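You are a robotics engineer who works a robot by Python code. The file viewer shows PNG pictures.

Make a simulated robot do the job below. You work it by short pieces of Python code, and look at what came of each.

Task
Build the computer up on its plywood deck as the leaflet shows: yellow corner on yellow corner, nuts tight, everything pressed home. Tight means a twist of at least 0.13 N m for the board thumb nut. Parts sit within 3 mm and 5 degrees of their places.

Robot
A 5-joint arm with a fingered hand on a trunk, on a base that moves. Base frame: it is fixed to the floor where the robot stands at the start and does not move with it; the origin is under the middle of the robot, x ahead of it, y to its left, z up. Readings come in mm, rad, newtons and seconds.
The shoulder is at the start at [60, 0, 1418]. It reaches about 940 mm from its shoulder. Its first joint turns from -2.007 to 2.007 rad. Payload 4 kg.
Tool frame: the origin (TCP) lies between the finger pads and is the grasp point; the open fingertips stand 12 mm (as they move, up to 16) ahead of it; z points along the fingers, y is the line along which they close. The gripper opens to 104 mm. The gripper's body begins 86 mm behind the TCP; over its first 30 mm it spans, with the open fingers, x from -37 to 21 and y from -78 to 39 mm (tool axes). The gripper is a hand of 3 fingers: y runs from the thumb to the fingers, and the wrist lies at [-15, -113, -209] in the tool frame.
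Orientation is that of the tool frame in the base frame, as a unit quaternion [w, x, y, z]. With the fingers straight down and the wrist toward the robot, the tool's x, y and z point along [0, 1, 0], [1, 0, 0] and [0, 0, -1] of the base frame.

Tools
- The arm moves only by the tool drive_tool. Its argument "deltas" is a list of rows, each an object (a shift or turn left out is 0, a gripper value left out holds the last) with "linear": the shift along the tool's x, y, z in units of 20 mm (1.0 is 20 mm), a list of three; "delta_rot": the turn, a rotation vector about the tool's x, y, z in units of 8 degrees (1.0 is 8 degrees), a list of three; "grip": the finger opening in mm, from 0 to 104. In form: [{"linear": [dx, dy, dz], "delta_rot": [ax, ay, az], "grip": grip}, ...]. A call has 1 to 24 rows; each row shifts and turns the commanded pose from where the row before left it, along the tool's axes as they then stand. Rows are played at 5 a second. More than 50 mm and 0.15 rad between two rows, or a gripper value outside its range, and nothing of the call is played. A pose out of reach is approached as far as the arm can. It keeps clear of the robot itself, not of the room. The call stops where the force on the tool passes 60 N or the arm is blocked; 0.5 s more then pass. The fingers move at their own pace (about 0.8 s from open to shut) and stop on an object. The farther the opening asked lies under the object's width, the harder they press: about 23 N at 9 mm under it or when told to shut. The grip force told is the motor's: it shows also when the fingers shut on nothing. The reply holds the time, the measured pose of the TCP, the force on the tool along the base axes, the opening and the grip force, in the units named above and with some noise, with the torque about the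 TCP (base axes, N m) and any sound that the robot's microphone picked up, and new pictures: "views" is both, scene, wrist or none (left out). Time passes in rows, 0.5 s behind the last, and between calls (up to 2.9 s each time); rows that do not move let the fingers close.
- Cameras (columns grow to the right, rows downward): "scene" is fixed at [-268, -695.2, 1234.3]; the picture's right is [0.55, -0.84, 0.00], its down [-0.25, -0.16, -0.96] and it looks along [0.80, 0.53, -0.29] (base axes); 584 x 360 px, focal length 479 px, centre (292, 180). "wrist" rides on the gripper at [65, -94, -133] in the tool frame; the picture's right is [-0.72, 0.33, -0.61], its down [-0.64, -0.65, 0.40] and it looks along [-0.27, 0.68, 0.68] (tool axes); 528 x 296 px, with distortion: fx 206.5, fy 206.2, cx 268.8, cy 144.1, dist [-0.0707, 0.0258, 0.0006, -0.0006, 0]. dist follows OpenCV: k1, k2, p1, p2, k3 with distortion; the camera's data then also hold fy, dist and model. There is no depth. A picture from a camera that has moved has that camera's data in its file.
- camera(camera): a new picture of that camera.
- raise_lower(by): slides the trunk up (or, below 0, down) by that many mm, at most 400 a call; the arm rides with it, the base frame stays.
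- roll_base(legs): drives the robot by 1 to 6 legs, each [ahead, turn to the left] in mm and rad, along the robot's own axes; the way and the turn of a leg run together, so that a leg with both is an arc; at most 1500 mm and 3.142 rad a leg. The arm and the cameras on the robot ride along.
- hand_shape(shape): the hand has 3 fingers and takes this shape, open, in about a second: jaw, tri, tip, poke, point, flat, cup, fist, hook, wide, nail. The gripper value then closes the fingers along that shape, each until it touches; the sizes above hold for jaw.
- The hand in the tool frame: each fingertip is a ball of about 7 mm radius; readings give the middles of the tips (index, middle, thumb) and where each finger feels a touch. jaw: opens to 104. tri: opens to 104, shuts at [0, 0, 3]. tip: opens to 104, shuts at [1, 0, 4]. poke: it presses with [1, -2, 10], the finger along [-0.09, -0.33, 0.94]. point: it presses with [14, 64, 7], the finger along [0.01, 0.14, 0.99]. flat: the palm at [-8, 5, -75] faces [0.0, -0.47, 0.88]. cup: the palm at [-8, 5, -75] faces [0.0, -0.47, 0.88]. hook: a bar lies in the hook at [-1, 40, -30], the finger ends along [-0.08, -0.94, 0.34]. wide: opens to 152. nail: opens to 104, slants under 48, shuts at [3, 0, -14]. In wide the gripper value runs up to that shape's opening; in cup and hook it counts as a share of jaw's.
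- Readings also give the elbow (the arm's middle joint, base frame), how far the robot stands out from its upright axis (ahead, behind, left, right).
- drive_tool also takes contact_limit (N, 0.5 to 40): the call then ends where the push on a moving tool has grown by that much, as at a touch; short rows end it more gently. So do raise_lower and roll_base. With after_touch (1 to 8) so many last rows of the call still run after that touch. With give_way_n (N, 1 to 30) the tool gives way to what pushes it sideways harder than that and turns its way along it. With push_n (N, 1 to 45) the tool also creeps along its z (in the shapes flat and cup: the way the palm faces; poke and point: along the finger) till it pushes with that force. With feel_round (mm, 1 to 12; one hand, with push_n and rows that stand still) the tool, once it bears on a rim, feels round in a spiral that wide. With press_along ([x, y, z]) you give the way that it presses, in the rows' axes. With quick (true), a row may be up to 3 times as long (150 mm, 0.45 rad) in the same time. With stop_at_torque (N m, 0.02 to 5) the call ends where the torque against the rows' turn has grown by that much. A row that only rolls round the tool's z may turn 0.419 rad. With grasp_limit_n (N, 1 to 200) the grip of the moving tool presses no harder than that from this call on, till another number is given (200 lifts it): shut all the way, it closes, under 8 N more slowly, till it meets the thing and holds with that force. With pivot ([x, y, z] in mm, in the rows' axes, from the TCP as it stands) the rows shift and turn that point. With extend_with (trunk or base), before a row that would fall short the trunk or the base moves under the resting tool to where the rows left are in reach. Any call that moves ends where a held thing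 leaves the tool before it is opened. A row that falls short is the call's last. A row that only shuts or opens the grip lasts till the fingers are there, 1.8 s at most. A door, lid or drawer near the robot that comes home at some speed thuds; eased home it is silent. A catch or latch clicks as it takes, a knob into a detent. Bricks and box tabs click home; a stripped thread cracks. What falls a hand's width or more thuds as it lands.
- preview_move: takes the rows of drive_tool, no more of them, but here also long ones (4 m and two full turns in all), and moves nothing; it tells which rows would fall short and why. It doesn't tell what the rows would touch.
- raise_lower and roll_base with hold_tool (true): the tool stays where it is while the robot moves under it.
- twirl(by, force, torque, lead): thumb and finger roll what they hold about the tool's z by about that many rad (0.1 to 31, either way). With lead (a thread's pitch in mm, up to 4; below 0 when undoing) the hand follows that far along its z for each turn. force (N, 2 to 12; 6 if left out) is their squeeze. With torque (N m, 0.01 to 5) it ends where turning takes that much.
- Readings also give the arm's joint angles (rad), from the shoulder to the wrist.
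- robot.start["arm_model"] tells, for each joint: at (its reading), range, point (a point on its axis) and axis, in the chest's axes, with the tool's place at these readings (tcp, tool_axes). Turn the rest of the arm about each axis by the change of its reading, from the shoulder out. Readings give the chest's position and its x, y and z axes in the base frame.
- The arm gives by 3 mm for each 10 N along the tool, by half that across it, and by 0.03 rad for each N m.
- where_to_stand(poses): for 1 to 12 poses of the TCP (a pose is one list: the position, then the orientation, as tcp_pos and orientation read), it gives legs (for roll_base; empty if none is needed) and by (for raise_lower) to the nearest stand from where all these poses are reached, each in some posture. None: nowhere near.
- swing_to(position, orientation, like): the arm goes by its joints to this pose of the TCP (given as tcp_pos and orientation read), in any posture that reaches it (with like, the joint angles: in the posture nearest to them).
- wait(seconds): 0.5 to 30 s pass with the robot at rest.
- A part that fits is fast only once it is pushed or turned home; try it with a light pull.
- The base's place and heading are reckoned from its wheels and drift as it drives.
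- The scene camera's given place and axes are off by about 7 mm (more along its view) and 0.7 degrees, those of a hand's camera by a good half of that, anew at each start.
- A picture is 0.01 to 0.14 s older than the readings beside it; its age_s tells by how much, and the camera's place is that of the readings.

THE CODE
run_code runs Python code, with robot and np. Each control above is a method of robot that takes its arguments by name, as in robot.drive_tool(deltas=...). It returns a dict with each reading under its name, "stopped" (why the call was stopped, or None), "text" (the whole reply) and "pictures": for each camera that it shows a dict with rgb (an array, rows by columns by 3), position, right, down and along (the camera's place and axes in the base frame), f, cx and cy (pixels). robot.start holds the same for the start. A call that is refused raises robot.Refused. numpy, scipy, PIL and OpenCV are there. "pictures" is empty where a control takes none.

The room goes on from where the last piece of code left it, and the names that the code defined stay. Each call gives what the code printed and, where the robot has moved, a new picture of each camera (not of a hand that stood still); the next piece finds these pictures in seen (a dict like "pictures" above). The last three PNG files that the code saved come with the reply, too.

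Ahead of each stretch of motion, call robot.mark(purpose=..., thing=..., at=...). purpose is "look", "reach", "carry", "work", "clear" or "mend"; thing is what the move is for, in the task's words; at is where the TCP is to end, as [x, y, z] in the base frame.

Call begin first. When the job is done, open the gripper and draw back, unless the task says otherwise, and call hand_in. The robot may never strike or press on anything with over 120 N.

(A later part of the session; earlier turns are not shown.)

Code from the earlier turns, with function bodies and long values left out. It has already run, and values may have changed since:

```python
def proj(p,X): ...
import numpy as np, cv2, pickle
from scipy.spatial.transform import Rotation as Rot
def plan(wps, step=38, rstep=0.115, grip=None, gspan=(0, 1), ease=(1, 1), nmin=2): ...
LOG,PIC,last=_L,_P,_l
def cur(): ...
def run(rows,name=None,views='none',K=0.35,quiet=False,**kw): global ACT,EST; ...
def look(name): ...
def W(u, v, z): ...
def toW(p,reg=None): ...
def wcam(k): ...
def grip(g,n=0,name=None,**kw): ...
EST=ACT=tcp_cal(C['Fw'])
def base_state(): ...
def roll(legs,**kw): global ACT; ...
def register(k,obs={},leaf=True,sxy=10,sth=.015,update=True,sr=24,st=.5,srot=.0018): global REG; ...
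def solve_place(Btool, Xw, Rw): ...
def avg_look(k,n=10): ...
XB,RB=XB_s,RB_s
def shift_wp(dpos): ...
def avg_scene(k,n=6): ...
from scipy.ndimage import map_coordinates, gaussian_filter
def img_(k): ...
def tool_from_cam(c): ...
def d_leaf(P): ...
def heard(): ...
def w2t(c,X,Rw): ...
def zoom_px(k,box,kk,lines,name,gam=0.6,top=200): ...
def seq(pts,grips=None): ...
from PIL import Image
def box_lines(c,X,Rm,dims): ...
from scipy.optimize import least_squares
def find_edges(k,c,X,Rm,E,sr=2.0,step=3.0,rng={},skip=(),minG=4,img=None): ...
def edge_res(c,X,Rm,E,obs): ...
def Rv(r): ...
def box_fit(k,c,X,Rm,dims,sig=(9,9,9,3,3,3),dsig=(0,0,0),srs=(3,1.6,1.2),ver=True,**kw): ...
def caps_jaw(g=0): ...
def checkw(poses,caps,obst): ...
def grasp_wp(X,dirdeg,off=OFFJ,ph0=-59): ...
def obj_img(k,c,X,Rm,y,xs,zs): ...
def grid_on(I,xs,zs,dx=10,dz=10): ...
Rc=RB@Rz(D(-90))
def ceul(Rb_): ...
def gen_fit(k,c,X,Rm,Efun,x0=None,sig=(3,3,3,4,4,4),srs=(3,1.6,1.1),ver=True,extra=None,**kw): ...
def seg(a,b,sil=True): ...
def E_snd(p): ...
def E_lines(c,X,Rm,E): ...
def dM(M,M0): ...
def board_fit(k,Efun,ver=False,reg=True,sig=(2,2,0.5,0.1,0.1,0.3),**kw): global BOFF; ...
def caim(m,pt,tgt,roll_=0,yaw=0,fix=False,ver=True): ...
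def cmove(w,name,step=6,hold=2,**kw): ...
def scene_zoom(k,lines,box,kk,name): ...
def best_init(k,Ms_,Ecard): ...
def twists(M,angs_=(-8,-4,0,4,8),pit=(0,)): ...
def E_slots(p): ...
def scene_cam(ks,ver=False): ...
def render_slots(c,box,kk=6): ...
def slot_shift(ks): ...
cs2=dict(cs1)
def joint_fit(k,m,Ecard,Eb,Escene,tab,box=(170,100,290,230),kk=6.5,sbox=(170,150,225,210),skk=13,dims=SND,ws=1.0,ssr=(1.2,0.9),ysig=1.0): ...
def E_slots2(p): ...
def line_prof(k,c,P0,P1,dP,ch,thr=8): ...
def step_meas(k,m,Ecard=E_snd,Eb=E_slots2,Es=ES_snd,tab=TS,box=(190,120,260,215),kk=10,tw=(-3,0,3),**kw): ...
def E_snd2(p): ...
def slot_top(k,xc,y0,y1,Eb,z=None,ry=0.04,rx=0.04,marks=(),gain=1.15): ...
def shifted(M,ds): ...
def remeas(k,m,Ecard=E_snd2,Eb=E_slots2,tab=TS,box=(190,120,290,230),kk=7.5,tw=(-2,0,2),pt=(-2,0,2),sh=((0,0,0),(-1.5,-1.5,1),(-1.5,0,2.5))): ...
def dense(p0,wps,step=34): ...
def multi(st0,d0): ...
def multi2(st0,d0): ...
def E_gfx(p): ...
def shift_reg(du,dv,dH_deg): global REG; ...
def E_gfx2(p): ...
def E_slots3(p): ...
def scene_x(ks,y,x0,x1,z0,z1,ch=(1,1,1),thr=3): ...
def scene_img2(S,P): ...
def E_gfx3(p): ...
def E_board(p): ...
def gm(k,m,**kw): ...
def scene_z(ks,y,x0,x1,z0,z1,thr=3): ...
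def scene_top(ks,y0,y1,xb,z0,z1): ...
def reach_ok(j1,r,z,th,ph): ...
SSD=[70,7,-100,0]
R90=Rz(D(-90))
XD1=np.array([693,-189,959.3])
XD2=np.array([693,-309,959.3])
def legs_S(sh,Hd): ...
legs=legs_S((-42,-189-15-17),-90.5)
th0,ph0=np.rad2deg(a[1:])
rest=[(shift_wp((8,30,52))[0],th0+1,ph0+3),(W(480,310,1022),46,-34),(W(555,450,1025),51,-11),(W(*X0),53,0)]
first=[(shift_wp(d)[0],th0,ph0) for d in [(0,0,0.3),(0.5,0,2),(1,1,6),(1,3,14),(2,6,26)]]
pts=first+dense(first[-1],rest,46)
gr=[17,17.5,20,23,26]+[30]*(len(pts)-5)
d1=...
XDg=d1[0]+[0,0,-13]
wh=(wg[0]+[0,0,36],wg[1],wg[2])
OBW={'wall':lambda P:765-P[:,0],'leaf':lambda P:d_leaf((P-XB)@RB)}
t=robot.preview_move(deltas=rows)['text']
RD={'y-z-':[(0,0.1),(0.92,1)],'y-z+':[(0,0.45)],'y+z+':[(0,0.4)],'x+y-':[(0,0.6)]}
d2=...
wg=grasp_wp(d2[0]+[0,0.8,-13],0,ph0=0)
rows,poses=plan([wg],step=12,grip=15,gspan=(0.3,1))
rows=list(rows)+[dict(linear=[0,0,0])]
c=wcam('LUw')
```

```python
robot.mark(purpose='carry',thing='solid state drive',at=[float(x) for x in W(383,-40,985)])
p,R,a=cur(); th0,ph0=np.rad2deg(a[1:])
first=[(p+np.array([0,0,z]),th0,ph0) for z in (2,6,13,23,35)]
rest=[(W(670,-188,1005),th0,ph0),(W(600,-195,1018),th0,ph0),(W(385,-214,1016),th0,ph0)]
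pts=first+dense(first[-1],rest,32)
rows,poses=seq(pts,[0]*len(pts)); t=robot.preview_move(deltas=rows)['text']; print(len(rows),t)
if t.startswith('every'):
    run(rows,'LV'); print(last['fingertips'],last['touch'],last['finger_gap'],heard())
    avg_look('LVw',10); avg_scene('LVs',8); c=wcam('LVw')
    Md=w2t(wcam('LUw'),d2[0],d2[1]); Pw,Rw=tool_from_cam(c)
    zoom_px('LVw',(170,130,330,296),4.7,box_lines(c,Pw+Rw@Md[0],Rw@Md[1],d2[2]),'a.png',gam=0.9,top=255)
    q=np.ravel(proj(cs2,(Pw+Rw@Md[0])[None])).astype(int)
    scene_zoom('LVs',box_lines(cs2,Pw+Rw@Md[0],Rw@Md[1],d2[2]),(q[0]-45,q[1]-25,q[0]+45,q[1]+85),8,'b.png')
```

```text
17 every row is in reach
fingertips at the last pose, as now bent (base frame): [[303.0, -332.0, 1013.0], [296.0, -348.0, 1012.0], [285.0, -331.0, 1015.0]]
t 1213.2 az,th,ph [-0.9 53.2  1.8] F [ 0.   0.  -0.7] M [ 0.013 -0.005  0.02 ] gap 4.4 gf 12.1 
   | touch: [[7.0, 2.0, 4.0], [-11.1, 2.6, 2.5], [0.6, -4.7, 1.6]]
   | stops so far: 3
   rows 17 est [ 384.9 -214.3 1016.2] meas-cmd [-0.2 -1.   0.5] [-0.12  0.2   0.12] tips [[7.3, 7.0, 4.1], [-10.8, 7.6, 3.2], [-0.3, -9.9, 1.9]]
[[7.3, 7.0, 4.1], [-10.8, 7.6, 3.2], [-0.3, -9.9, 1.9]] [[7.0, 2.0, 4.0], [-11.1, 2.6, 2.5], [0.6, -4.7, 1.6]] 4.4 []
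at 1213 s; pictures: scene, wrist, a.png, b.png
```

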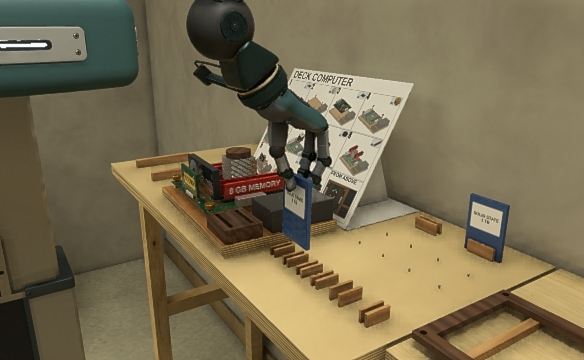

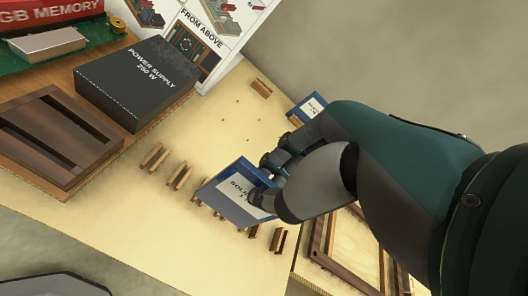

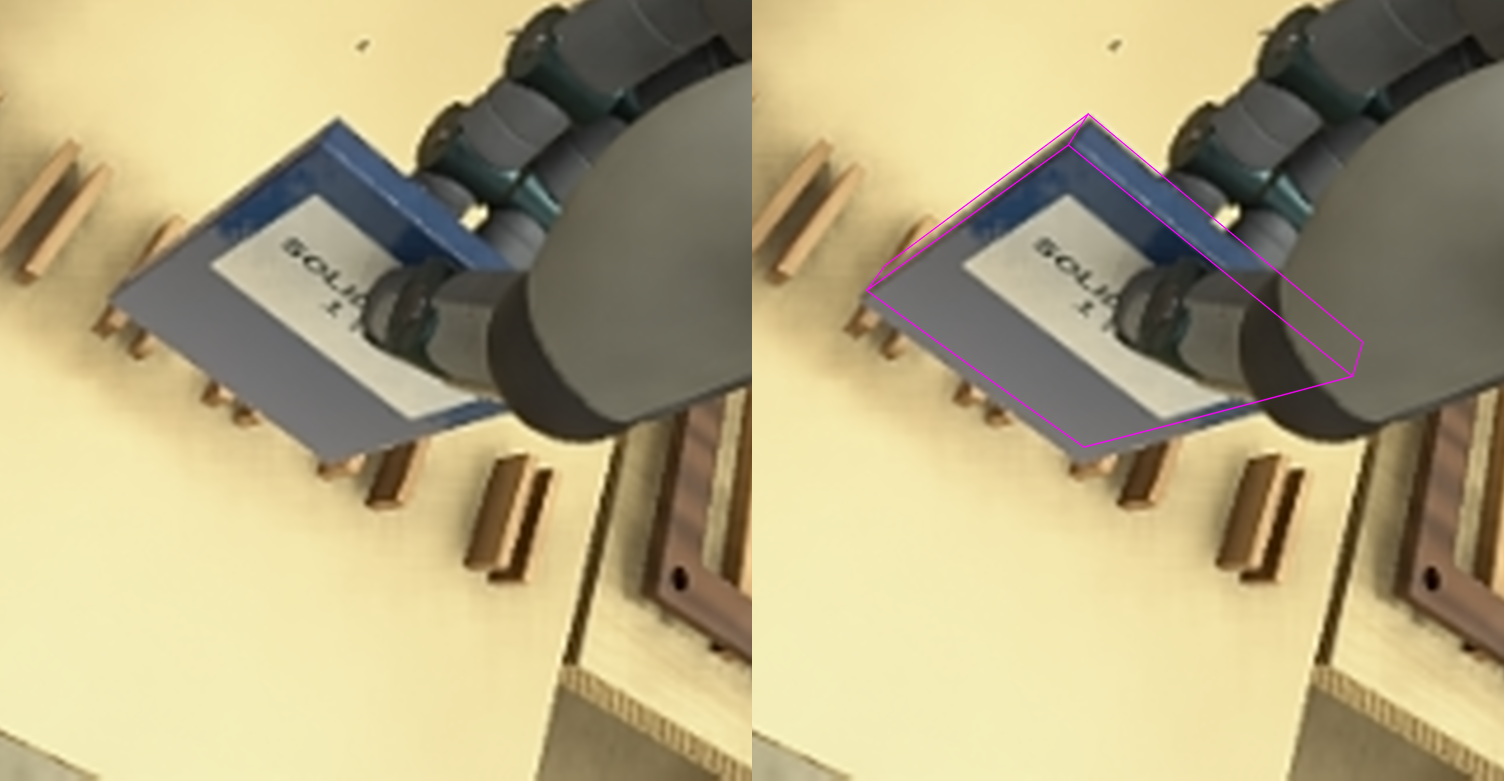

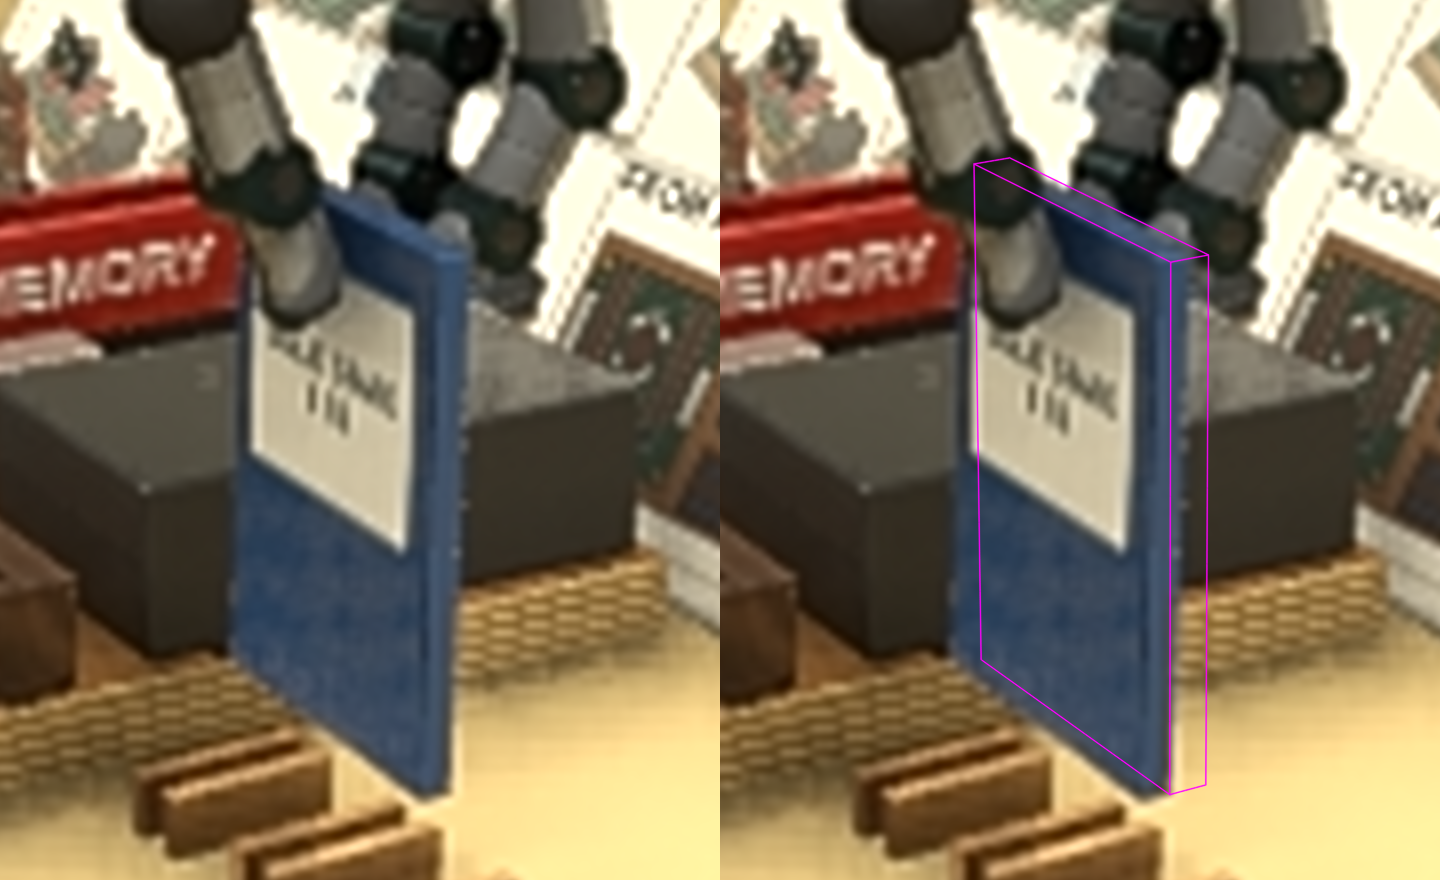

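```python
register('LVw'); ACT=EST
PD=[-27.5,27.5,-12,-55,34.1,-98.2]
def E_ssd(p):
    lx0,lx1,lz0,lz1,L,H=p if len(p) else PD; y=-3.5
    return {'nearF':seg((-L,y,0),(-L,y,H),False),'nearB':seg((-L,-y,0),(-L,-y,H)),'far':seg((L,y,-40),(L,y,H)),'bot':seg((-L,y,H),(L,y,H)),
      'topF':seg((-L,y,0),(-2,y,0),False),'topB':seg((-L,-y,0),(-2,-y,0)),
      'lL':seg((lx0,y,lz0),(lx0,y,lz1)),'lR':seg((lx1,y,-33),(lx1,y,lz1)),'lT':seg((lx0,y,lz0),(-11,y,lz0)),'lB':seg((lx0,y,lz1),(lx1,y,lz1))}
c=wcam('LVw'); Pw,Rw=tool_from_cam(c)
b1=box_fit('LVw',c,Pw+Rw@Md[0]+[-1,0,0],Rw@Md[1]@Rv([-1.5,0,0]),[68.2,7,-98.2,0],sig=(3,0.5,2,4,3,4),dsig=(0.01,0.01,0.01),rng={'y-z+':[(0,0.45)],'y+z+':[(0,0.45)],'x+y-':[(0,0.6)]},skip=('x+z+','x-z+','x-z-'),srs=(3,1.6,1.1),step=2)
xs=np.arange(-40,40,0.15); zs=np.arange(5,-104,-0.15)
Image.fromarray(grid_on(obj_img('LVw',c,b1[0],b1[1],-3.5,xs,zs),xs,zs)).save('b.png')
PB=[18.65,3.85,35,34.3,41.5]
def E_bay(p):
    sx,hw,hl,ox,oy=p if len(p) else PB; E={}
    for nm,x in (('F',-sx),('R',sx)):
        if nm in BAYUSE:
            E[nm+'b']=seg((x+hw,-hl,0),(x+hw,hl,0)); E[nm+'f']=seg((x-hw,-hl,0),(x-hw,hl,0)); E[nm+'l']=seg((x-hw-1,hl,0),(x+hw+1,hl,0)); E[nm+'r']=seg((x-hw-1,-hl,0),(x+hw+1,-hl,0))
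    for n,a,b in (('oF',(-ox,-oy,0),(-ox,oy,0)),('oB',(ox,-oy,0),(ox,oy,0)),('oL',(-ox,oy,0),(ox,oy,0)),('oR',(-ox,-oy,0),(ox,-oy,0))): E[n]=seg(a,b,False)
    return E
BAYUSE='FR'
XY=np.array([364.7,-38,908.])
ob=gen_fit('LVw',c,XY,RB,E_bay,extra=(PB,[1,0.5,1,1,1]),sig=(4,4,0.3,0.1,0.1,1),srs=(3,1.6,1.1),step=2); print(ob[0].round(2),np.round(ob[2],2),Rot.from_matrix(ob[1]).as_rotvec(degrees=True).round(2))
zoom_px('LVw',(0,75,135,205),5.5,E_lines(c,ob[0],ob[1],E_bay(ob[2])),'a.png',gam=0.6,top=200);
```

```text
reg LVw leaf 10 drift [0.1 0.5] -0.1 extra [-0.01  0.01  0.01] [ 0.1 -0.1  0.1] rms 0.04 []
   tcp [ 384.9 -214.1 1016.2] shoulder [ -41.1 -224.2 1357.7] H -90.21
fit [ 0.32  0.05  1.04 -0.48 -0.4  -0.91  0.   -0.   -0.  ] n 127 mad 0.19 {'x+y-': (0.01, 17), 'x-y+': (0.17, 26), 'x-y-': (-0.21, 24), 'y+z+': (-0.23, 16), 'y-z+': (0.07, 17), 'y-z-': (-0.0, 27)}
fit [ 0.53 -0.07 -0.01  0.03 -0.03  0.2   0.3   0.19 -1.39  0.16 -0.55] n 257 mad 0.13 {'Fb': (-0.06, 40), 'Ff': (0.12, 36), 'Rb': (0.15, 35), 'Rf': (-0.25, 37), 'Rl': (0.07, 4), 'Rr': (0.21, 2), 'oB': (-0.08, 37), 'oF': (-0.03, 34), 'oL': (-0.04, 22), 'oR': (-0.21, 10)}
[365.23 -38.1  907.99] [18.95  4.04 33.61 34.46 40.95] [ 0.03 -0.04 -2.61]
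at 1213 s; pictures: b.png, a.png
```

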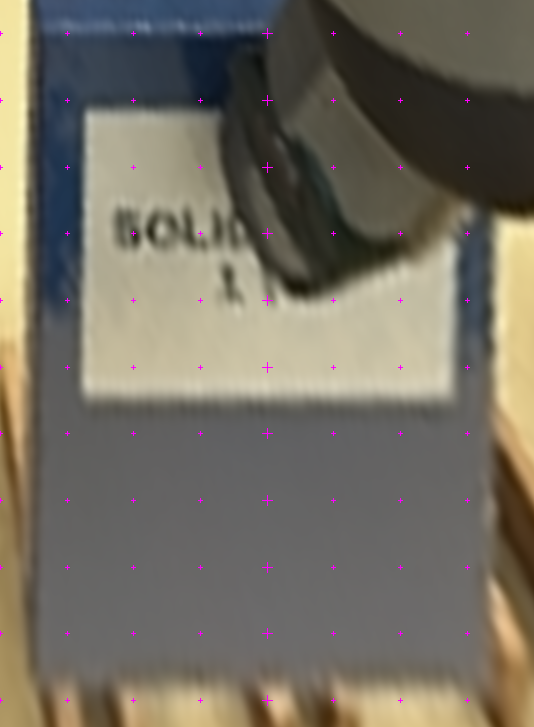

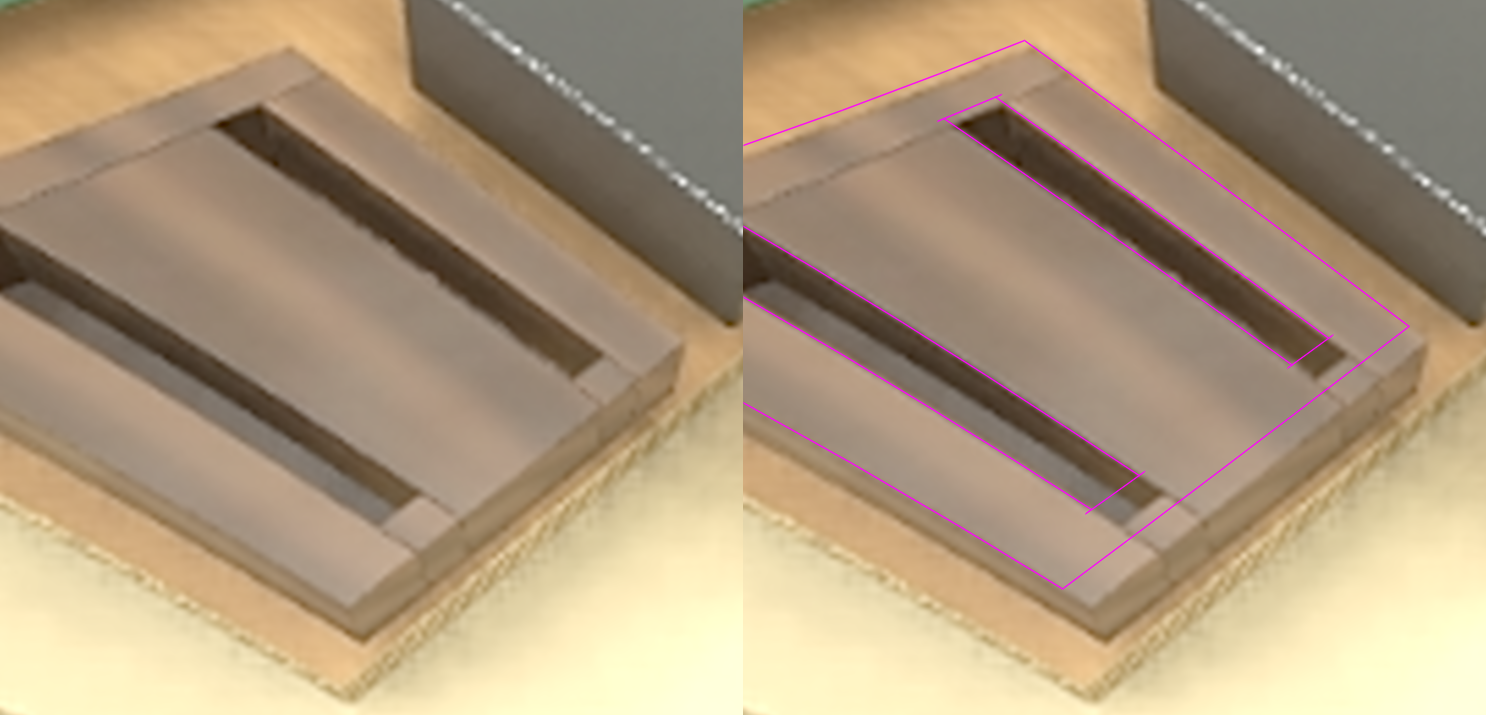

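```python
ob=gen_fit('LVw',c,XY+[0.5,-3,0],RB,E_bay,extra=([18.9,3.9,34.8,34.4,41.5],[1,0.5,1,1,1]),sig=(4,4,0.01,0.1,0.1,1),srs=(2,1.4,1.1),step=2); print(ob[0].round(2),np.round(ob[2],2),Rot.from_matrix(ob[1]).as_rotvec(degrees=True).round(2))
zoom_px('LVw',(0,75,135,205),5.5,E_lines(c,ob[0],ob[1],E_bay(ob[2])),'a.png',gam=0.6,top=200)
PB=list(ob[2])
ci=wcam('LIw'); oi=gen_fit('LIw',ci,XY,RB,E_bay,sig=(4,4,0.01,0.1,0.1,0.5),srs=(1.6,1.2,1.0),step=1.2); print('LI',oi[0].round(2))
S=PIC['LRs']['f32']; osn=gen_fit(None,cs2,ob[0],RB,E_bay,sig=(4,0.01,4,0.1,0.1,0.1),srs=(1.6,1.2,1.0),step=1.2,img=S,minG=3); print('scene',osn[0].round(2))
def ray_meet(C,P):
    A=np.zeros((3,3)); b=np.zeros(3)
    for c_,p_ in zip(C,P):
        d=(p_-c_)/np.linalg.norm(p_-c_); M_=np.eye(3)-np.outer(d,d); A+=M_; b+=M_@c_
    return np.linalg.solve(A,b)
print(ray_meet([c['position'],ci['position']],[ob[0],oi[0]]),ray_meet([c['position'],ci['position'],cs2['position']],[ob[0],oi[0],osn[0]]))
o=gen_fit('LVw',c,b1[0],b1[1],E_ssd,extra=([-27.6,27.6,-11.4,-54.8,34.1,-98.2],[1,1,1,1,0.5,0.01]),sig=(2,0.3,2,3,3,3),srs=(1.6,1.1),step=2); print(np.round(o[2],2))
Md=w2t(c,o[0],o[1]); print('mid-plane at the fingers',Md[1].T@(np.array([0,-1.3,3])-Md[0]), ceul(RB.T@o[1]))
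zoom_px('LVw',(170,130,330,296),4.7,E_lines(c,o[0],o[1],E_ssd(o[2])),'b.png',gam=0.9,top=255);
```

```text
fit [-0.11 -0.31  0.    1.06  0.    0.44  0.05  0.15  0.26  0.09  0.7 ] n 310 mad 0.1 {'Fb': (-0.06, 43), 'Ff': (0.1, 39), 'Fr': (-0.06, 4), 'Rb': (0.16, 36), 'Rf': (-0.28, 38), 'Rl': (-0.15, 4), 'Rr': (-0.08, 3), 'oB': (-0.05, 39), 'oF': (-0.01, 37), 'oL': (0.02, 31), 'oR': (0.0, 36)}
[365.08 -41.3  908.  ] [18.95  4.05 35.06 34.49 42.2 ] [ 1.06 -0.02 -2.37]
fit [-0.13  0.4   0.   -0.12  0.28  0.21] n 190 mad 0.08 {'Fb': (0.0, 17), 'Ff': (-0.09, 16), 'Fl': (-0.1, 4), 'Fr': (0.05, 3), 'Rb': (0.07, 16), 'Rf': (-0.07, 16), 'Rl': (-0.05, 3), 'Rr': (0.1, 3), 'oB': (-0.05, 17), 'oF': (0.08, 21), 'oL': (0.02, 40), 'oR': (-0.05, 34)}
LI [364.58 -37.59 908.  ]
fit [-1.68 -0.   -0.77  0.52 -0.18  0.03] n 162 mad 0.14 {'Fb': (0.09, 15), 'Ff': (-0.14, 15), 'Fl': (-0.03, 2), 'Fr': (0.37, 2), 'Rb': (0.26, 15), 'Rf': (-0.11, 15), 'Rl': (-0.12, 2), 'Rr': (0.09, 2), 'oB': (-0.26, 19), 'oF': (0.22, 18), 'oL': (0.03, 27), 'oR': (-0.04, 30)}
scene [363.4  -41.22 907.23]
[365.345 -40.652 906.402] [364.872 -40.259 906.597]
fit [ 0.33  0.14 -0.24 -0.01  0.2   0.1  -0.18  0.53 -0.07  0.16  0.12  0.  ] n 172 mad 0.12 {'bot': (-0.01, 27), 'far': (0.03, 13), 'lB': (0.0, 25), 'lL': (0.02, 11), 'lR': (0.02, 4), 'lT': (0.01, 7), 'nearB': (-0.2, 26), 'nearF': (0.3, 25), 'topB': (-0.22, 17), 'topF': (0.09, 17)}
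[-27.78  28.13 -11.47 -54.64  34.22 -98.2 ]
mid-plane at the fingers [ -1.361   0.616 -13.292] [-1.669 -0.465 -0.863]
at 1213 s; pictures: a.png, b.png
```

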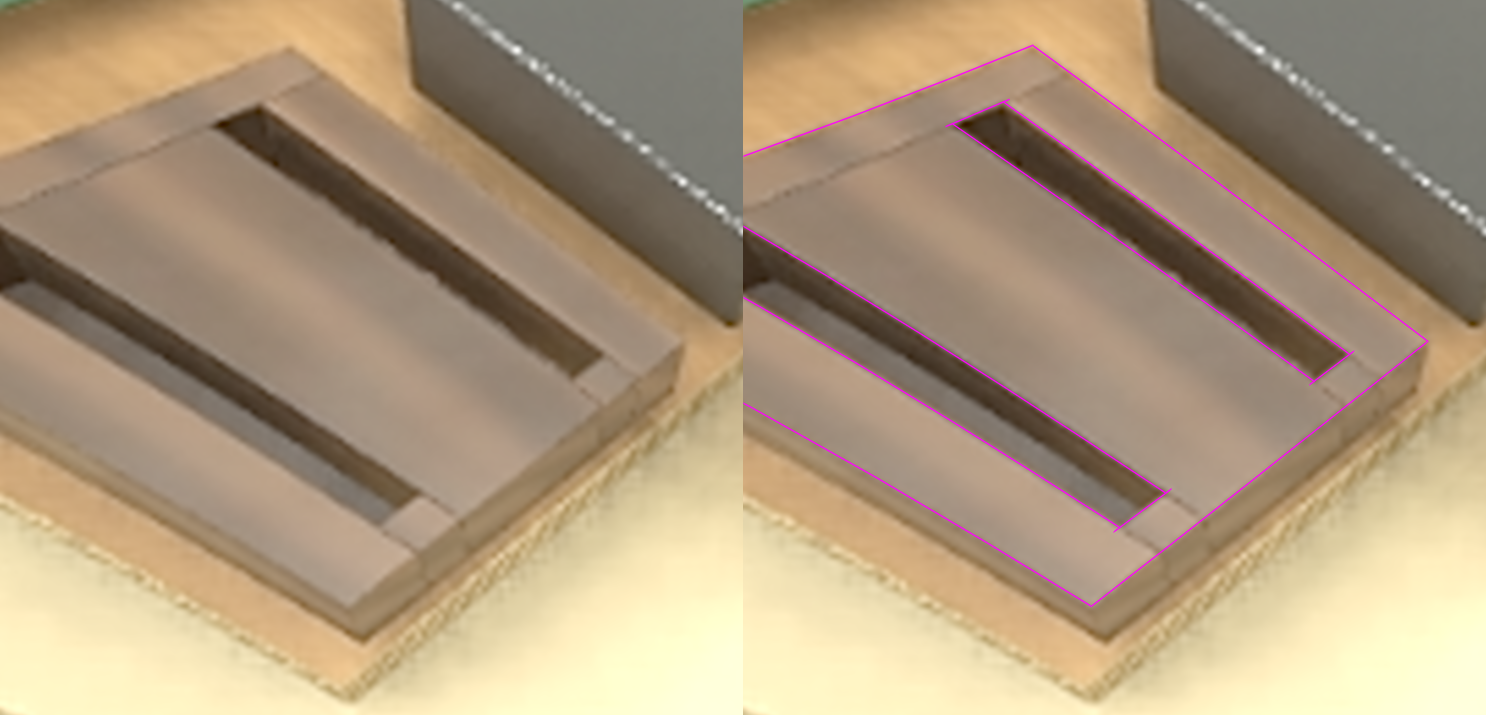

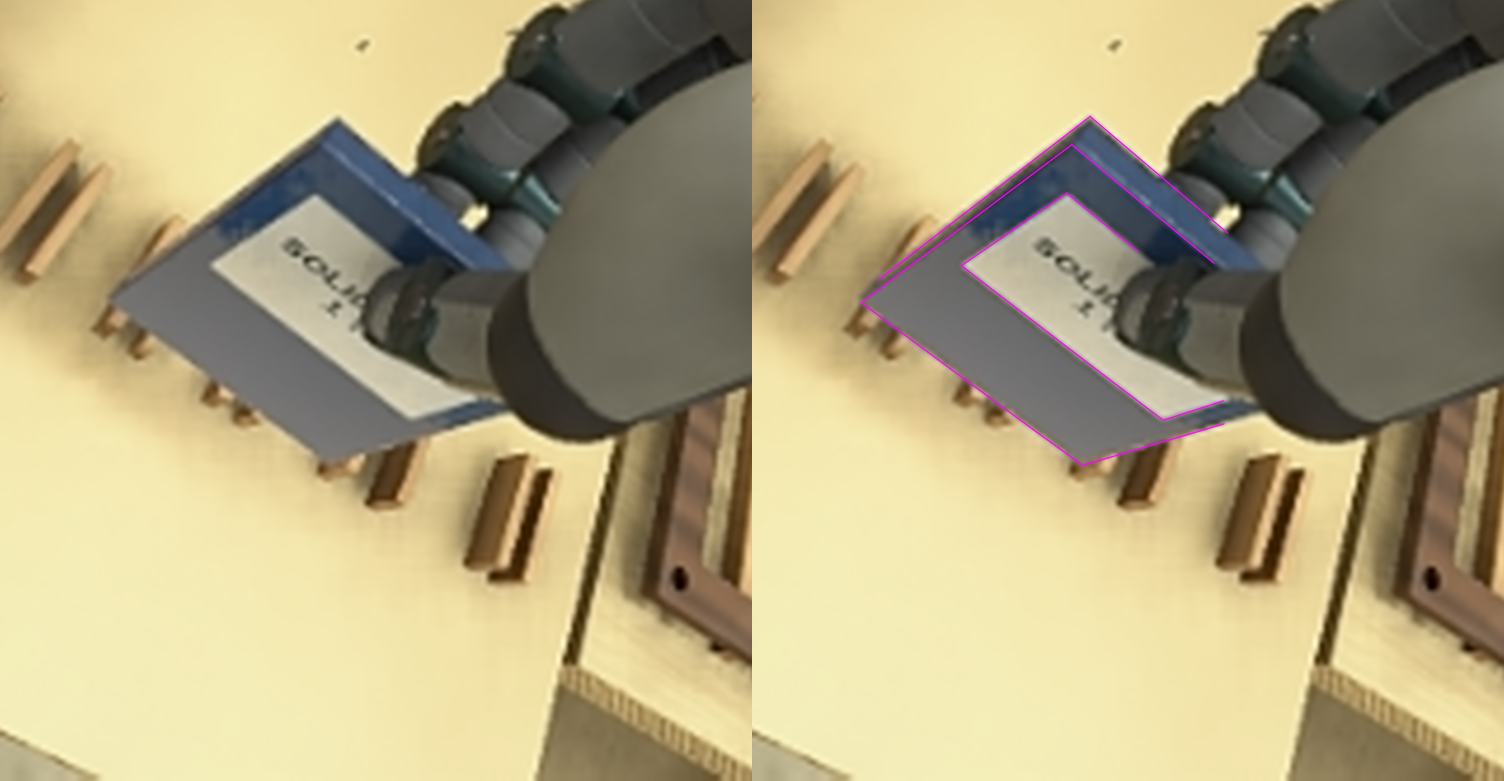

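```python
PD=list(o[2]); PB=[19.05,4.05,35.25,34.6,42.4]; XY=np.array([365.0,-40.4,906.5]); YB=RB.T@(XY-XB); print(YB)
SSD=[68.5,6.9,-98.2,0]
Xr=XY+RB@[19.05,0,98.2+3]
out=solve_place(Md,Xr,Rc); print(toW(out[0]),np.round(out[1:],2))
b,H=base_state(); d=out[5]
print('hand after the roll',toW(cur()[0])+d*np.array([np.cos(H),np.sin(H),0]))
roll([[d,0]]); print(last['stopped'])
look('LW'); avg_look('LWw',10); register('LWw'); ACT=EST; avg_scene('LWs',8)
def E_bayb(p): return {n:(a+YB,b+YB,s) for n,(a,b,s) in E_bay([]).items() if n not in BAYSKIP}
BAYSKIP=()
c=wcam('LWw')
Pw,Rw=tool_from_cam(c)
zoom_px('LWw',(130,130,300,296),4.5,E_lines(c,XB,RB,E_bayb([]))+E_lines(c,Pw+Rw@Md[0],Rw@Md[1],E_ssd([])),'a.png',gam=0.7,top=230);
```

```text
[ -73.085 -189.494   11.9  ]
[385.919 -40.125 997.443] [  51.31    2.64    0.56  163.23 -163.25]
hand after the roll [ 385.471  -50.841 1016.17 ]
t 1214.9 az,th,ph [-0.9 53.4  1.8] F [ 0.2  0.6 -0.4] M [-0.001 -0.022  0.03 ] gap 4.4 gf 11.6 
   | touch: [[7.3, 2.3, 4.2], [-10.6, 1.5, 2.5], [0.2, -4.8, 1.1]]
   | stops so far: 3
   base [-39.8   3.6] H -90.24 shoulder [ -40.2  -56.4 1358.4] tcp [ 385.3  -46.9 1016.9] [286.0, 286.0, 474.0, 326.0]
None
reg LWw leaf 46 drift [-0.6 -1.6] 0.25 extra [-0.02  0.01  0.02] [ 0.1 -0.1  0. ] rms 0.05 []
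   tcp [ 385.7  -47.2 1016.9] shoulder [ -39.9  -54.8 1358.4] H -90.49
at 1215 s; pictures: scene, wrist, a.png
```

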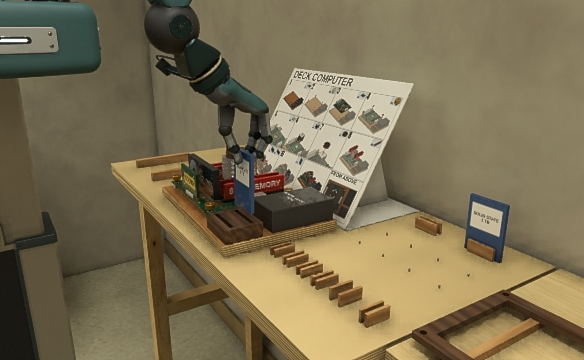

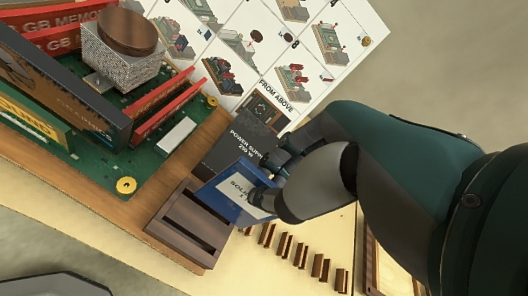

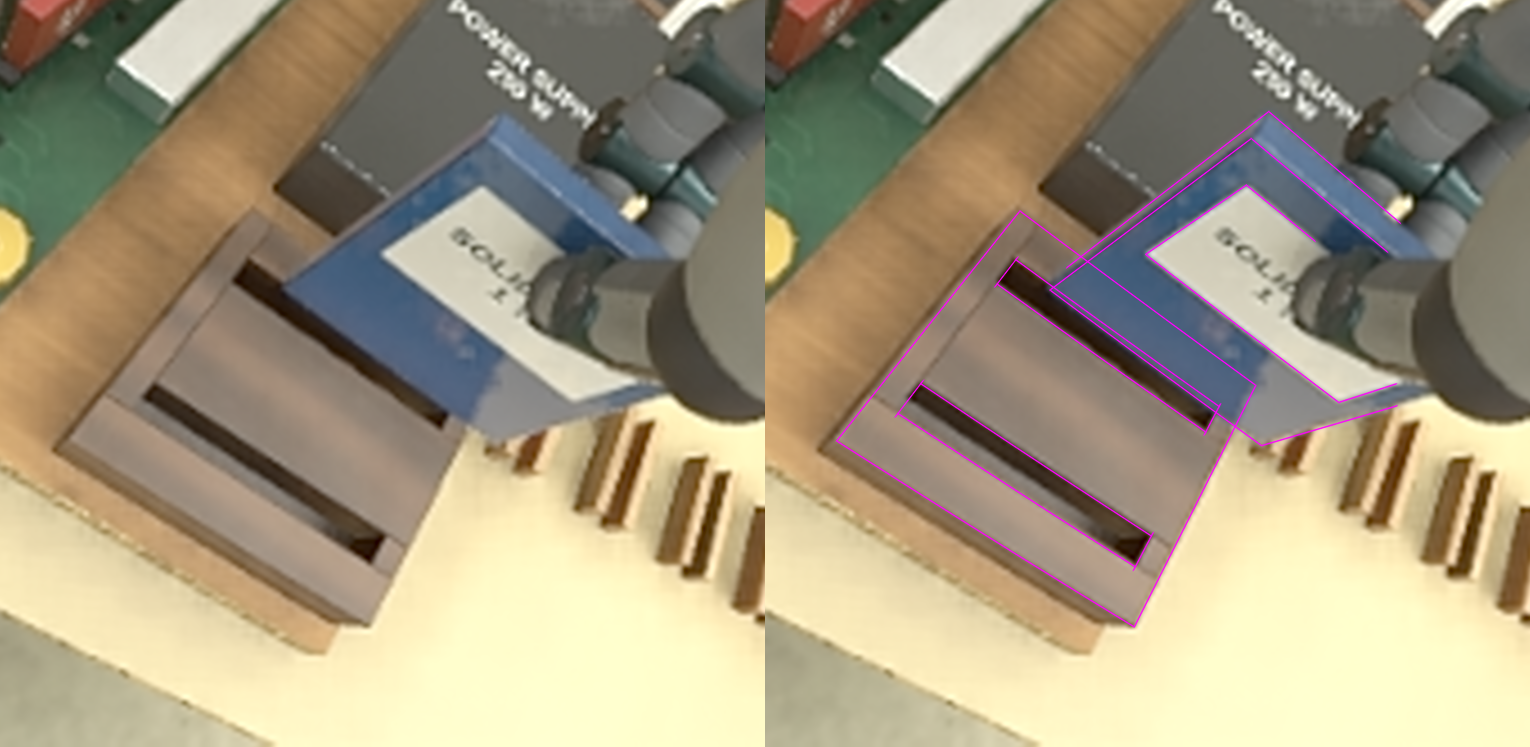

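```python
BOFF=np.zeros(3); BAYSKIP=('Rb','oB','Rr')
TD=(34.25,-98.2)
def dm(k,m,slot,**kw):
    m1=remeas(k,m,Ecard=E_ssd,Eb=E_bayb,tab=TD,box=(130,130,300,296),kk=4.5,**{**dict(tw=(-2,0,2),pt=(0,),sh=((0,0,0),)),**kw})
    S0=YB+[slot*19.05,0,0]
    print('   bottom vs slot: L',(m1['X']+m1['R']@[-34.25,0,-98.2]-S0-[0,34.25,0]).round(2),'R',(m1['X']+m1['R']@[34.25,0,-98.2]-S0+[0,34.25,0]).round(2),'mid-plane',(m1['M'][1].T@(np.array([0,-1.3,3])-m1['M'][0])).round(2)); return m1
m1=dm('LW',dict(M=Md),1)
w=caim(m1,(0,0,-98.2),YB+[19.05,0,3.5])
cmove(w,'LX'); avg_scene('LXs',10)
BAYSKIP=('Rb','oB','Rr','Rl')
m2=dm('LX',m1,1)
scene_zoom('LXs',box_lines(cs2,XB+RB@m2['X'],RB@m2['R'],SSD)+E_lines(cs2,XB,RB,E_bayb([])),(205,150,280,240),9.5,'b.png')
```

```text
LWw board off [-0.9  1.   0. ] in hand (array([ 0.2,  0. , -0. ]), array([0.  , 0.15, 0.1 ])) | top [ -56.2 -198.1  131.9] roll,pitch,yaw [-0.76  0.59 -0.6 ] tab L [ -57.19 -162.8    34.03] R [ -57.9  -231.3    33.32]
   in hand since last (array([-0. , -1. ,  1.3]), array([0.18, 0.88, 0.51]))
   bottom vs slot: L [-3.15 -7.56 22.13] R [-3.87 -7.55 21.42] mid-plane [ -1.11   1.58 -14.65]
aim card [ -54.  -191.   113.6] [-0.    0.86  0.  ] th,ph [52.5  2.2] dTCP [  2.7   7.1 -18.2]
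t 1216.4 az,th,ph [-0.2 52.6  2.2] F [ 0.5  0.  -0.6] M [ 0.004 -0.009 -0.03 ] gap 4.4 gf 12.1 
   | mean force: [-0.19, -0.23, -0.46]
   | touch: [[6.8, 1.8, 3.6], [-10.9, 1.9, 2.9], [-0.2, -4.9, 2.4]]
   | stops so far: 3
   rows 7 est [388.5 -40.6 998.3] meas-cmd [ 0.4 -1.4 -1.1] [0.08 0.08 0.03] tips [[7.3, 7.0, 4.1], [-10.8, 7.6, 3.2], [-0.3, -9.9, 1.9]]
    [[7.3, 7.0, 4.1], [-10.8, 7.6, 3.2], [-0.3, -9.9, 1.9]] 4.4 ['mean force: [-0.19, -0.23, -0.46]']
LXw board off [-0.8  1.1 -0.1] in hand (array([ 0.2,  0.2, -0.2]), array([-0.05,  0.15,  0.08])) | top [ -53.5 -191.5  112.7] roll,pitch,yaw [-1.31  1.15  0.37] tab L [ -55.96 -155.3    15.25] R [ -55.53 -223.79   13.87]
   in hand since last (array([ 0.2,  0.7, -0.8]), array([-1.28,  0.34,  0.35]))
   bottom vs slot: L [-1.92 -0.06  3.35] R [-1.5  -0.05  1.97] mid-plane [ -1.18   1.2  -13.81]
at 1216 s; pictures: scene, wrist, a.png, b.png
```

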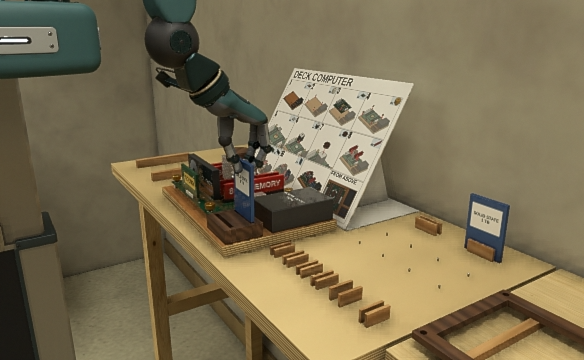

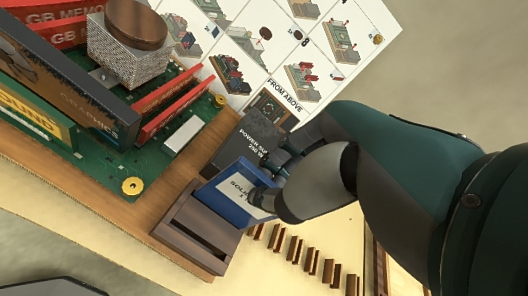

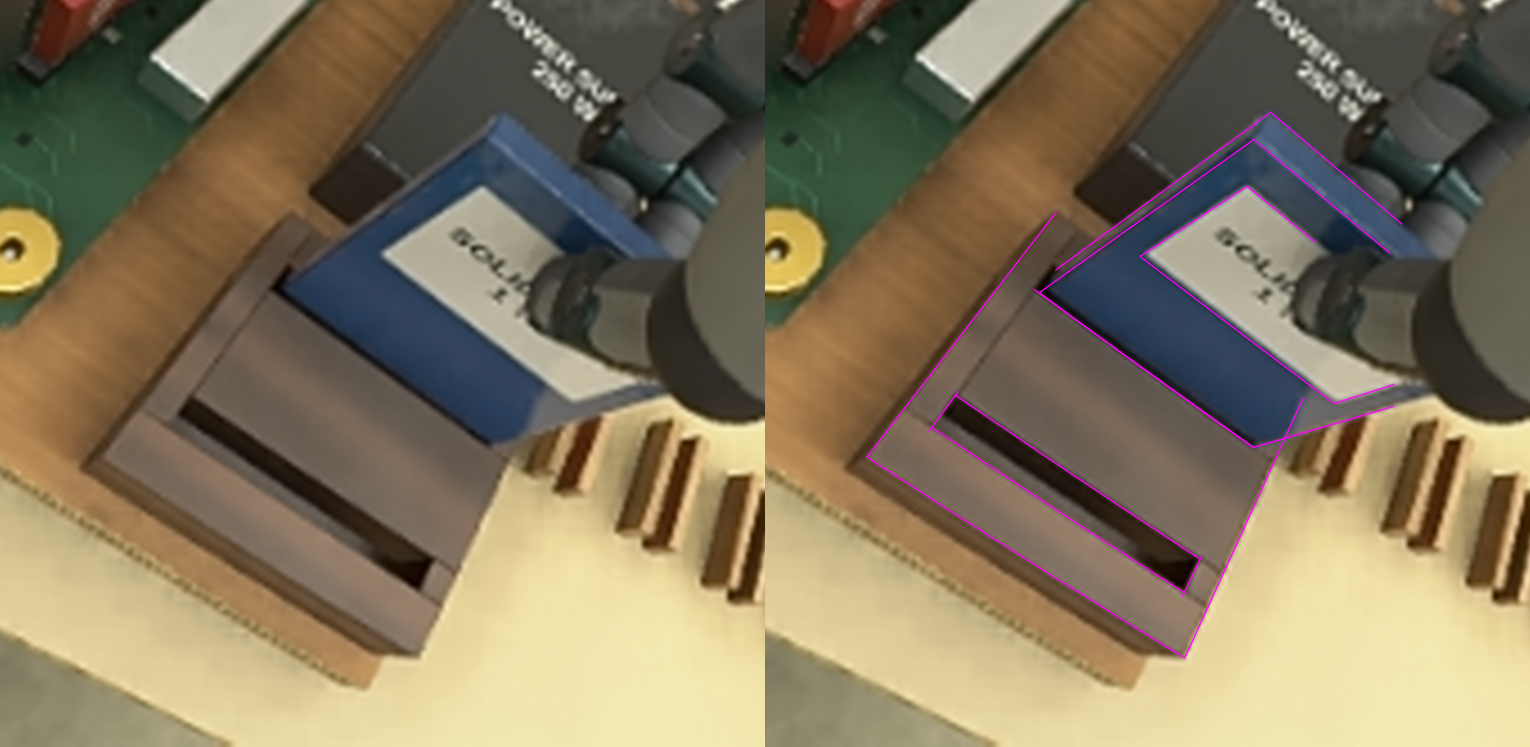

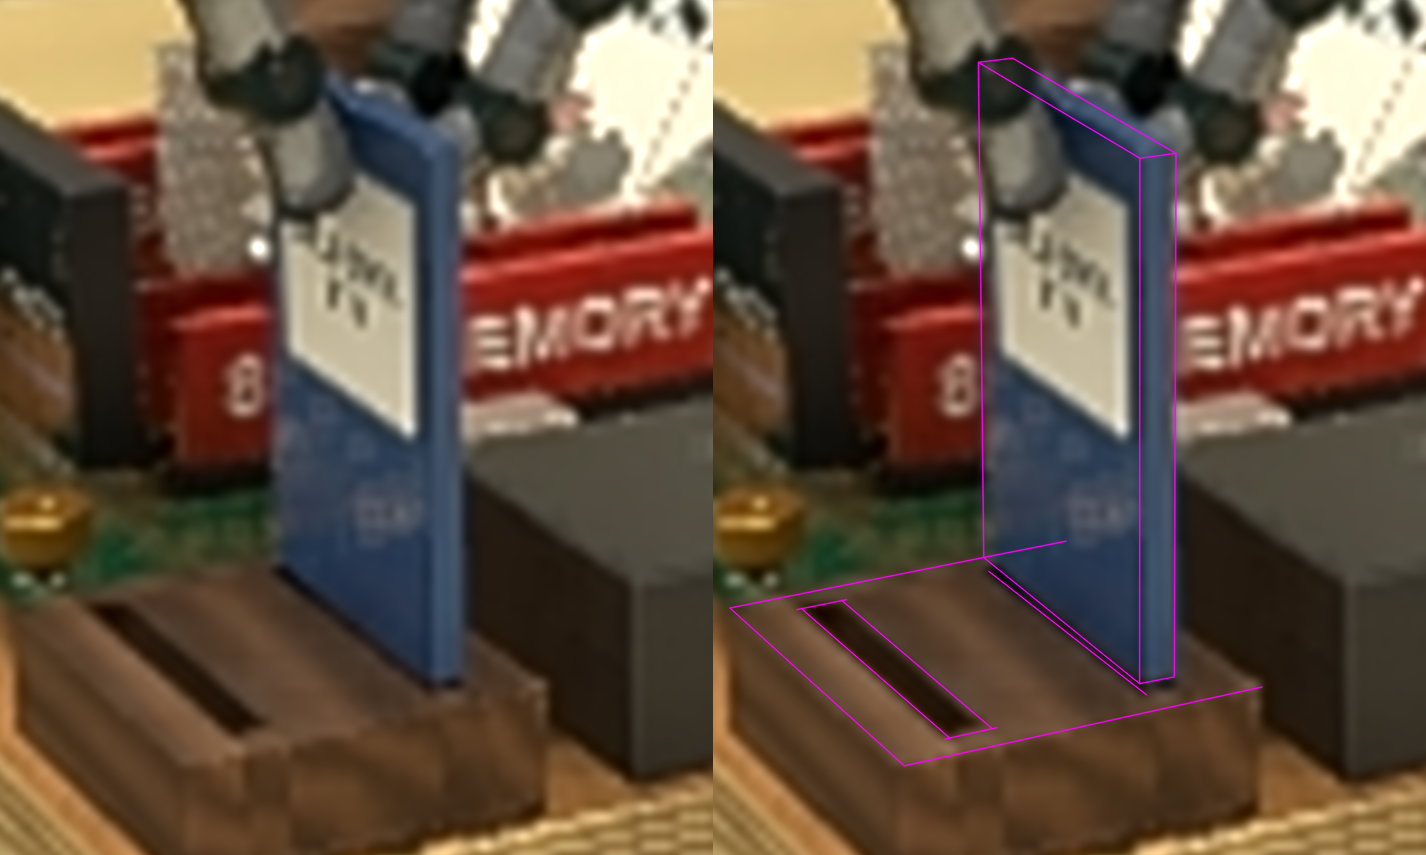

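```python
def E_ssd2(p):
    E=E_ssd([]); a,b,s=E['bot']; E['bot']=(a,b,False); return E
def ssd_fit(k,M,ver=True,bot=True):
    """pose in the hand from blue-minus-red edges for the bottom and all edges else, tied to the finger contacts"""
    c=wcam(k); Pw,Rw=tool_from_cam(c); x=np.zeros(6); E=E_ssd([]); X0,R0=Pw+Rw@M[0],Rw@M[1]
    im=img_(k); B=np.repeat((im[...,2].astype(float)-im[...,0])[...,None],3,-1)
    def st(x): return X0+R0@x[:3],R0@Rv(x[3:])
    for sr in (2,1.3,1.1):
        X_,R_=st(x); obs=find_edges(k,c,X_,R_,E,sr,step=2,skip=('bot',))+(find_edges(k,c,X_,R_,{'bot':(E['bot'][0],(E['bot'][0]*0.3+E['bot'][1]*0.7),True)},sr,step=2,img=B) if bot else [])
        E2=dict(E); E2['bot']=(E['bot'][0],(E['bot'][0]*0.3+E['bot'][1]*0.7),True)
        def f(x):
            X_,R_=st(x); M2=w2t(c,X_,R_); e=edge_res(c,X_,R_,E2,obs)
            return np.r_[0.3*np.arcsinh(e/0.3),3*((M2[1].T@(np.array([0,-1.3,3])-M2[0]))[1]-0.3)/0.5*0.3,0.1*x]
        x=least_squares(f,x).x
    X_,R_=st(x); r=edge_res(c,X_,R_,E2,obs)
    if ver: print(k,'ssd',x.round(2),{n:round(float(np.median([r[i] for i,o in enumerate(obs) if o[0]==n])),2) for n in sorted(set(o[0] for o in obs))})
    return w2t(c,X_,R_)
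def ssd_rel(k,M,slot,draw=True):
    c,Xb,Rb=board_fit(k+'w',E_bayb); Pw,Rw=tool_from_cam(c); X_=Rb.T@(Pw+Rw@M[0]-Xb); R_=Rb.T@Rw@M[1]; S0=YB+[slot*19.05,0,0]
    print(k,'bay off',(RB.T@(Xb+Rb@YB-XY)).round(1),'rpy',ceul(R_).round(2),'bottom vs slot: L',(X_+R_@[-34.25,0,-98.2]-S0-[0,34.25,0]).round(2),'R',(X_+R_@[34.25,0,-98.2]-S0+[0,34.25,0]).round(2))
    if draw: zoom_px(k+'w',(150,140,290,280),5.4,E_lines(c,Xb,Rb,E_bayb([]))+E_lines(c,Pw+Rw@M[0],Rw@M[1],E_ssd([])),'a.png',gam=0.7,top=230)
    p,R,a=cur(); return dict(M=M,X=X_,R=R_,p=p.copy(),th=np.rad2deg(a[1]),ph=np.rad2deg(a[2]))
MV=ssd_fit('LVw',Md,bot=False); print(dM(MV,Md)); MW=ssd_fit('LWw',Md); print(dM(MW,Md)); MX=ssd_fit('LXw',Md); print(dM(MX,Md))
ssd_rel('LX',Md,1); m2=ssd_rel('LX',MX,1)
yE=YB[1]-34.25
print('ssd end face',[(round(x-YB[0],2),g) for x,g in scene_x('LXs',yE,YB[0]+8,YB[0]+30,YB[2]+6,YB[2]+14)[0]])
def scene_top_x(ks,y0,y1,x0,x1,z,thr=4):
    S=PIC[ks]['f32']; xs_=np.arange(x0,x1,0.05); ys_=np.arange(y0,y1,0.5); gx,gy=np.meshgrid(xs_,ys_)
    I=scene_img2(S,XB+(YB+np.stack([gx,gy,0*gx+z],-1))@RB.T).mean(0); g=np.linalg.norm(np.gradient(gaussian_filter(I,(6,0)),axis=0),axis=1)*20
    return [(float(round(xs_[i],2)),int(g[i])) for i in range(1,len(g)-1) if g[i]>g[i-1] and g[i]>=g[i+1] and g[i]>thr]
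print('empty rear slot',scene_top_x('LRs',-30,-15,10,30,0),'front',scene_top_x('LRs',-30,-15,-28,-10,0))
```

```text
LVw ssd [ 0.1   0.31 -0.41 -0.13 -0.   -0.02] {'far': 0.05, 'lB': 0.02, 'lL': 0.0, 'lR': 0.08, 'lT': 0.01, 'nearB': -0.23, 'nearF': 0.25, 'topB': -0.19, 'topF': 0.09}
(array([ 0.1,  0.3, -0.4]), array([-0.13, -0.  , -0.02]))
LWw ssd [ 0.6   0.46 -0.6  -0.22  0.26  0.04] {'bot': -0.04, 'far': 0.15, 'lB': 0.05, 'lL': -0.38, 'lR': -0.07, 'lT': -0.05, 'nearB': 0.66, 'nearF': -0.0, 'topB': -0.05, 'topF': 0.07}
(array([ 0.6,  0.5, -0.6]), array([-0.22,  0.26,  0.04]))
LXw ssd [ 0.21  0.43 -0.43 -0.32 -0.06 -0.01] {'bot': -0.04, 'far': 0.02, 'lB': 0.05, 'lL': -0.17, 'lR': 0.01, 'lT': -0.05, 'nearB': -0.2, 'nearF': 0.08, 'topB': -0.04, 'topF': 0.05}
(array([ 0.2,  0.4, -0.4]), array([-0.32, -0.06, -0.01]))
LX bay off [-0.3  1.   1.9] rpy [-0.22 -0.07 -0.5 ] bottom vs slot: L [ 0.77 -2.02  2.06] R [ 0.18 -2.02  2.15]
LX bay off [-0.3  1.1  1.9] rpy [-0.54 -0.13 -0.51] bottom vs slot: L [ 0.65 -2.34  1.59] R [ 0.05 -2.34  1.75]
ssd end face [(np.float64(8.75), 4), (np.float64(13.25), 5), (np.float64(15.6), 22), (np.float64(17.85), 4), (np.float64(21.55), 17)]
empty rear slot [(10.9, 6), (14.25, 26), (21.75, 28), (25.05, 8)] front [(-27.0, 4), (-23.6, 44), (-16.2, 33)]
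at 1216 s; pictures: a.png
```

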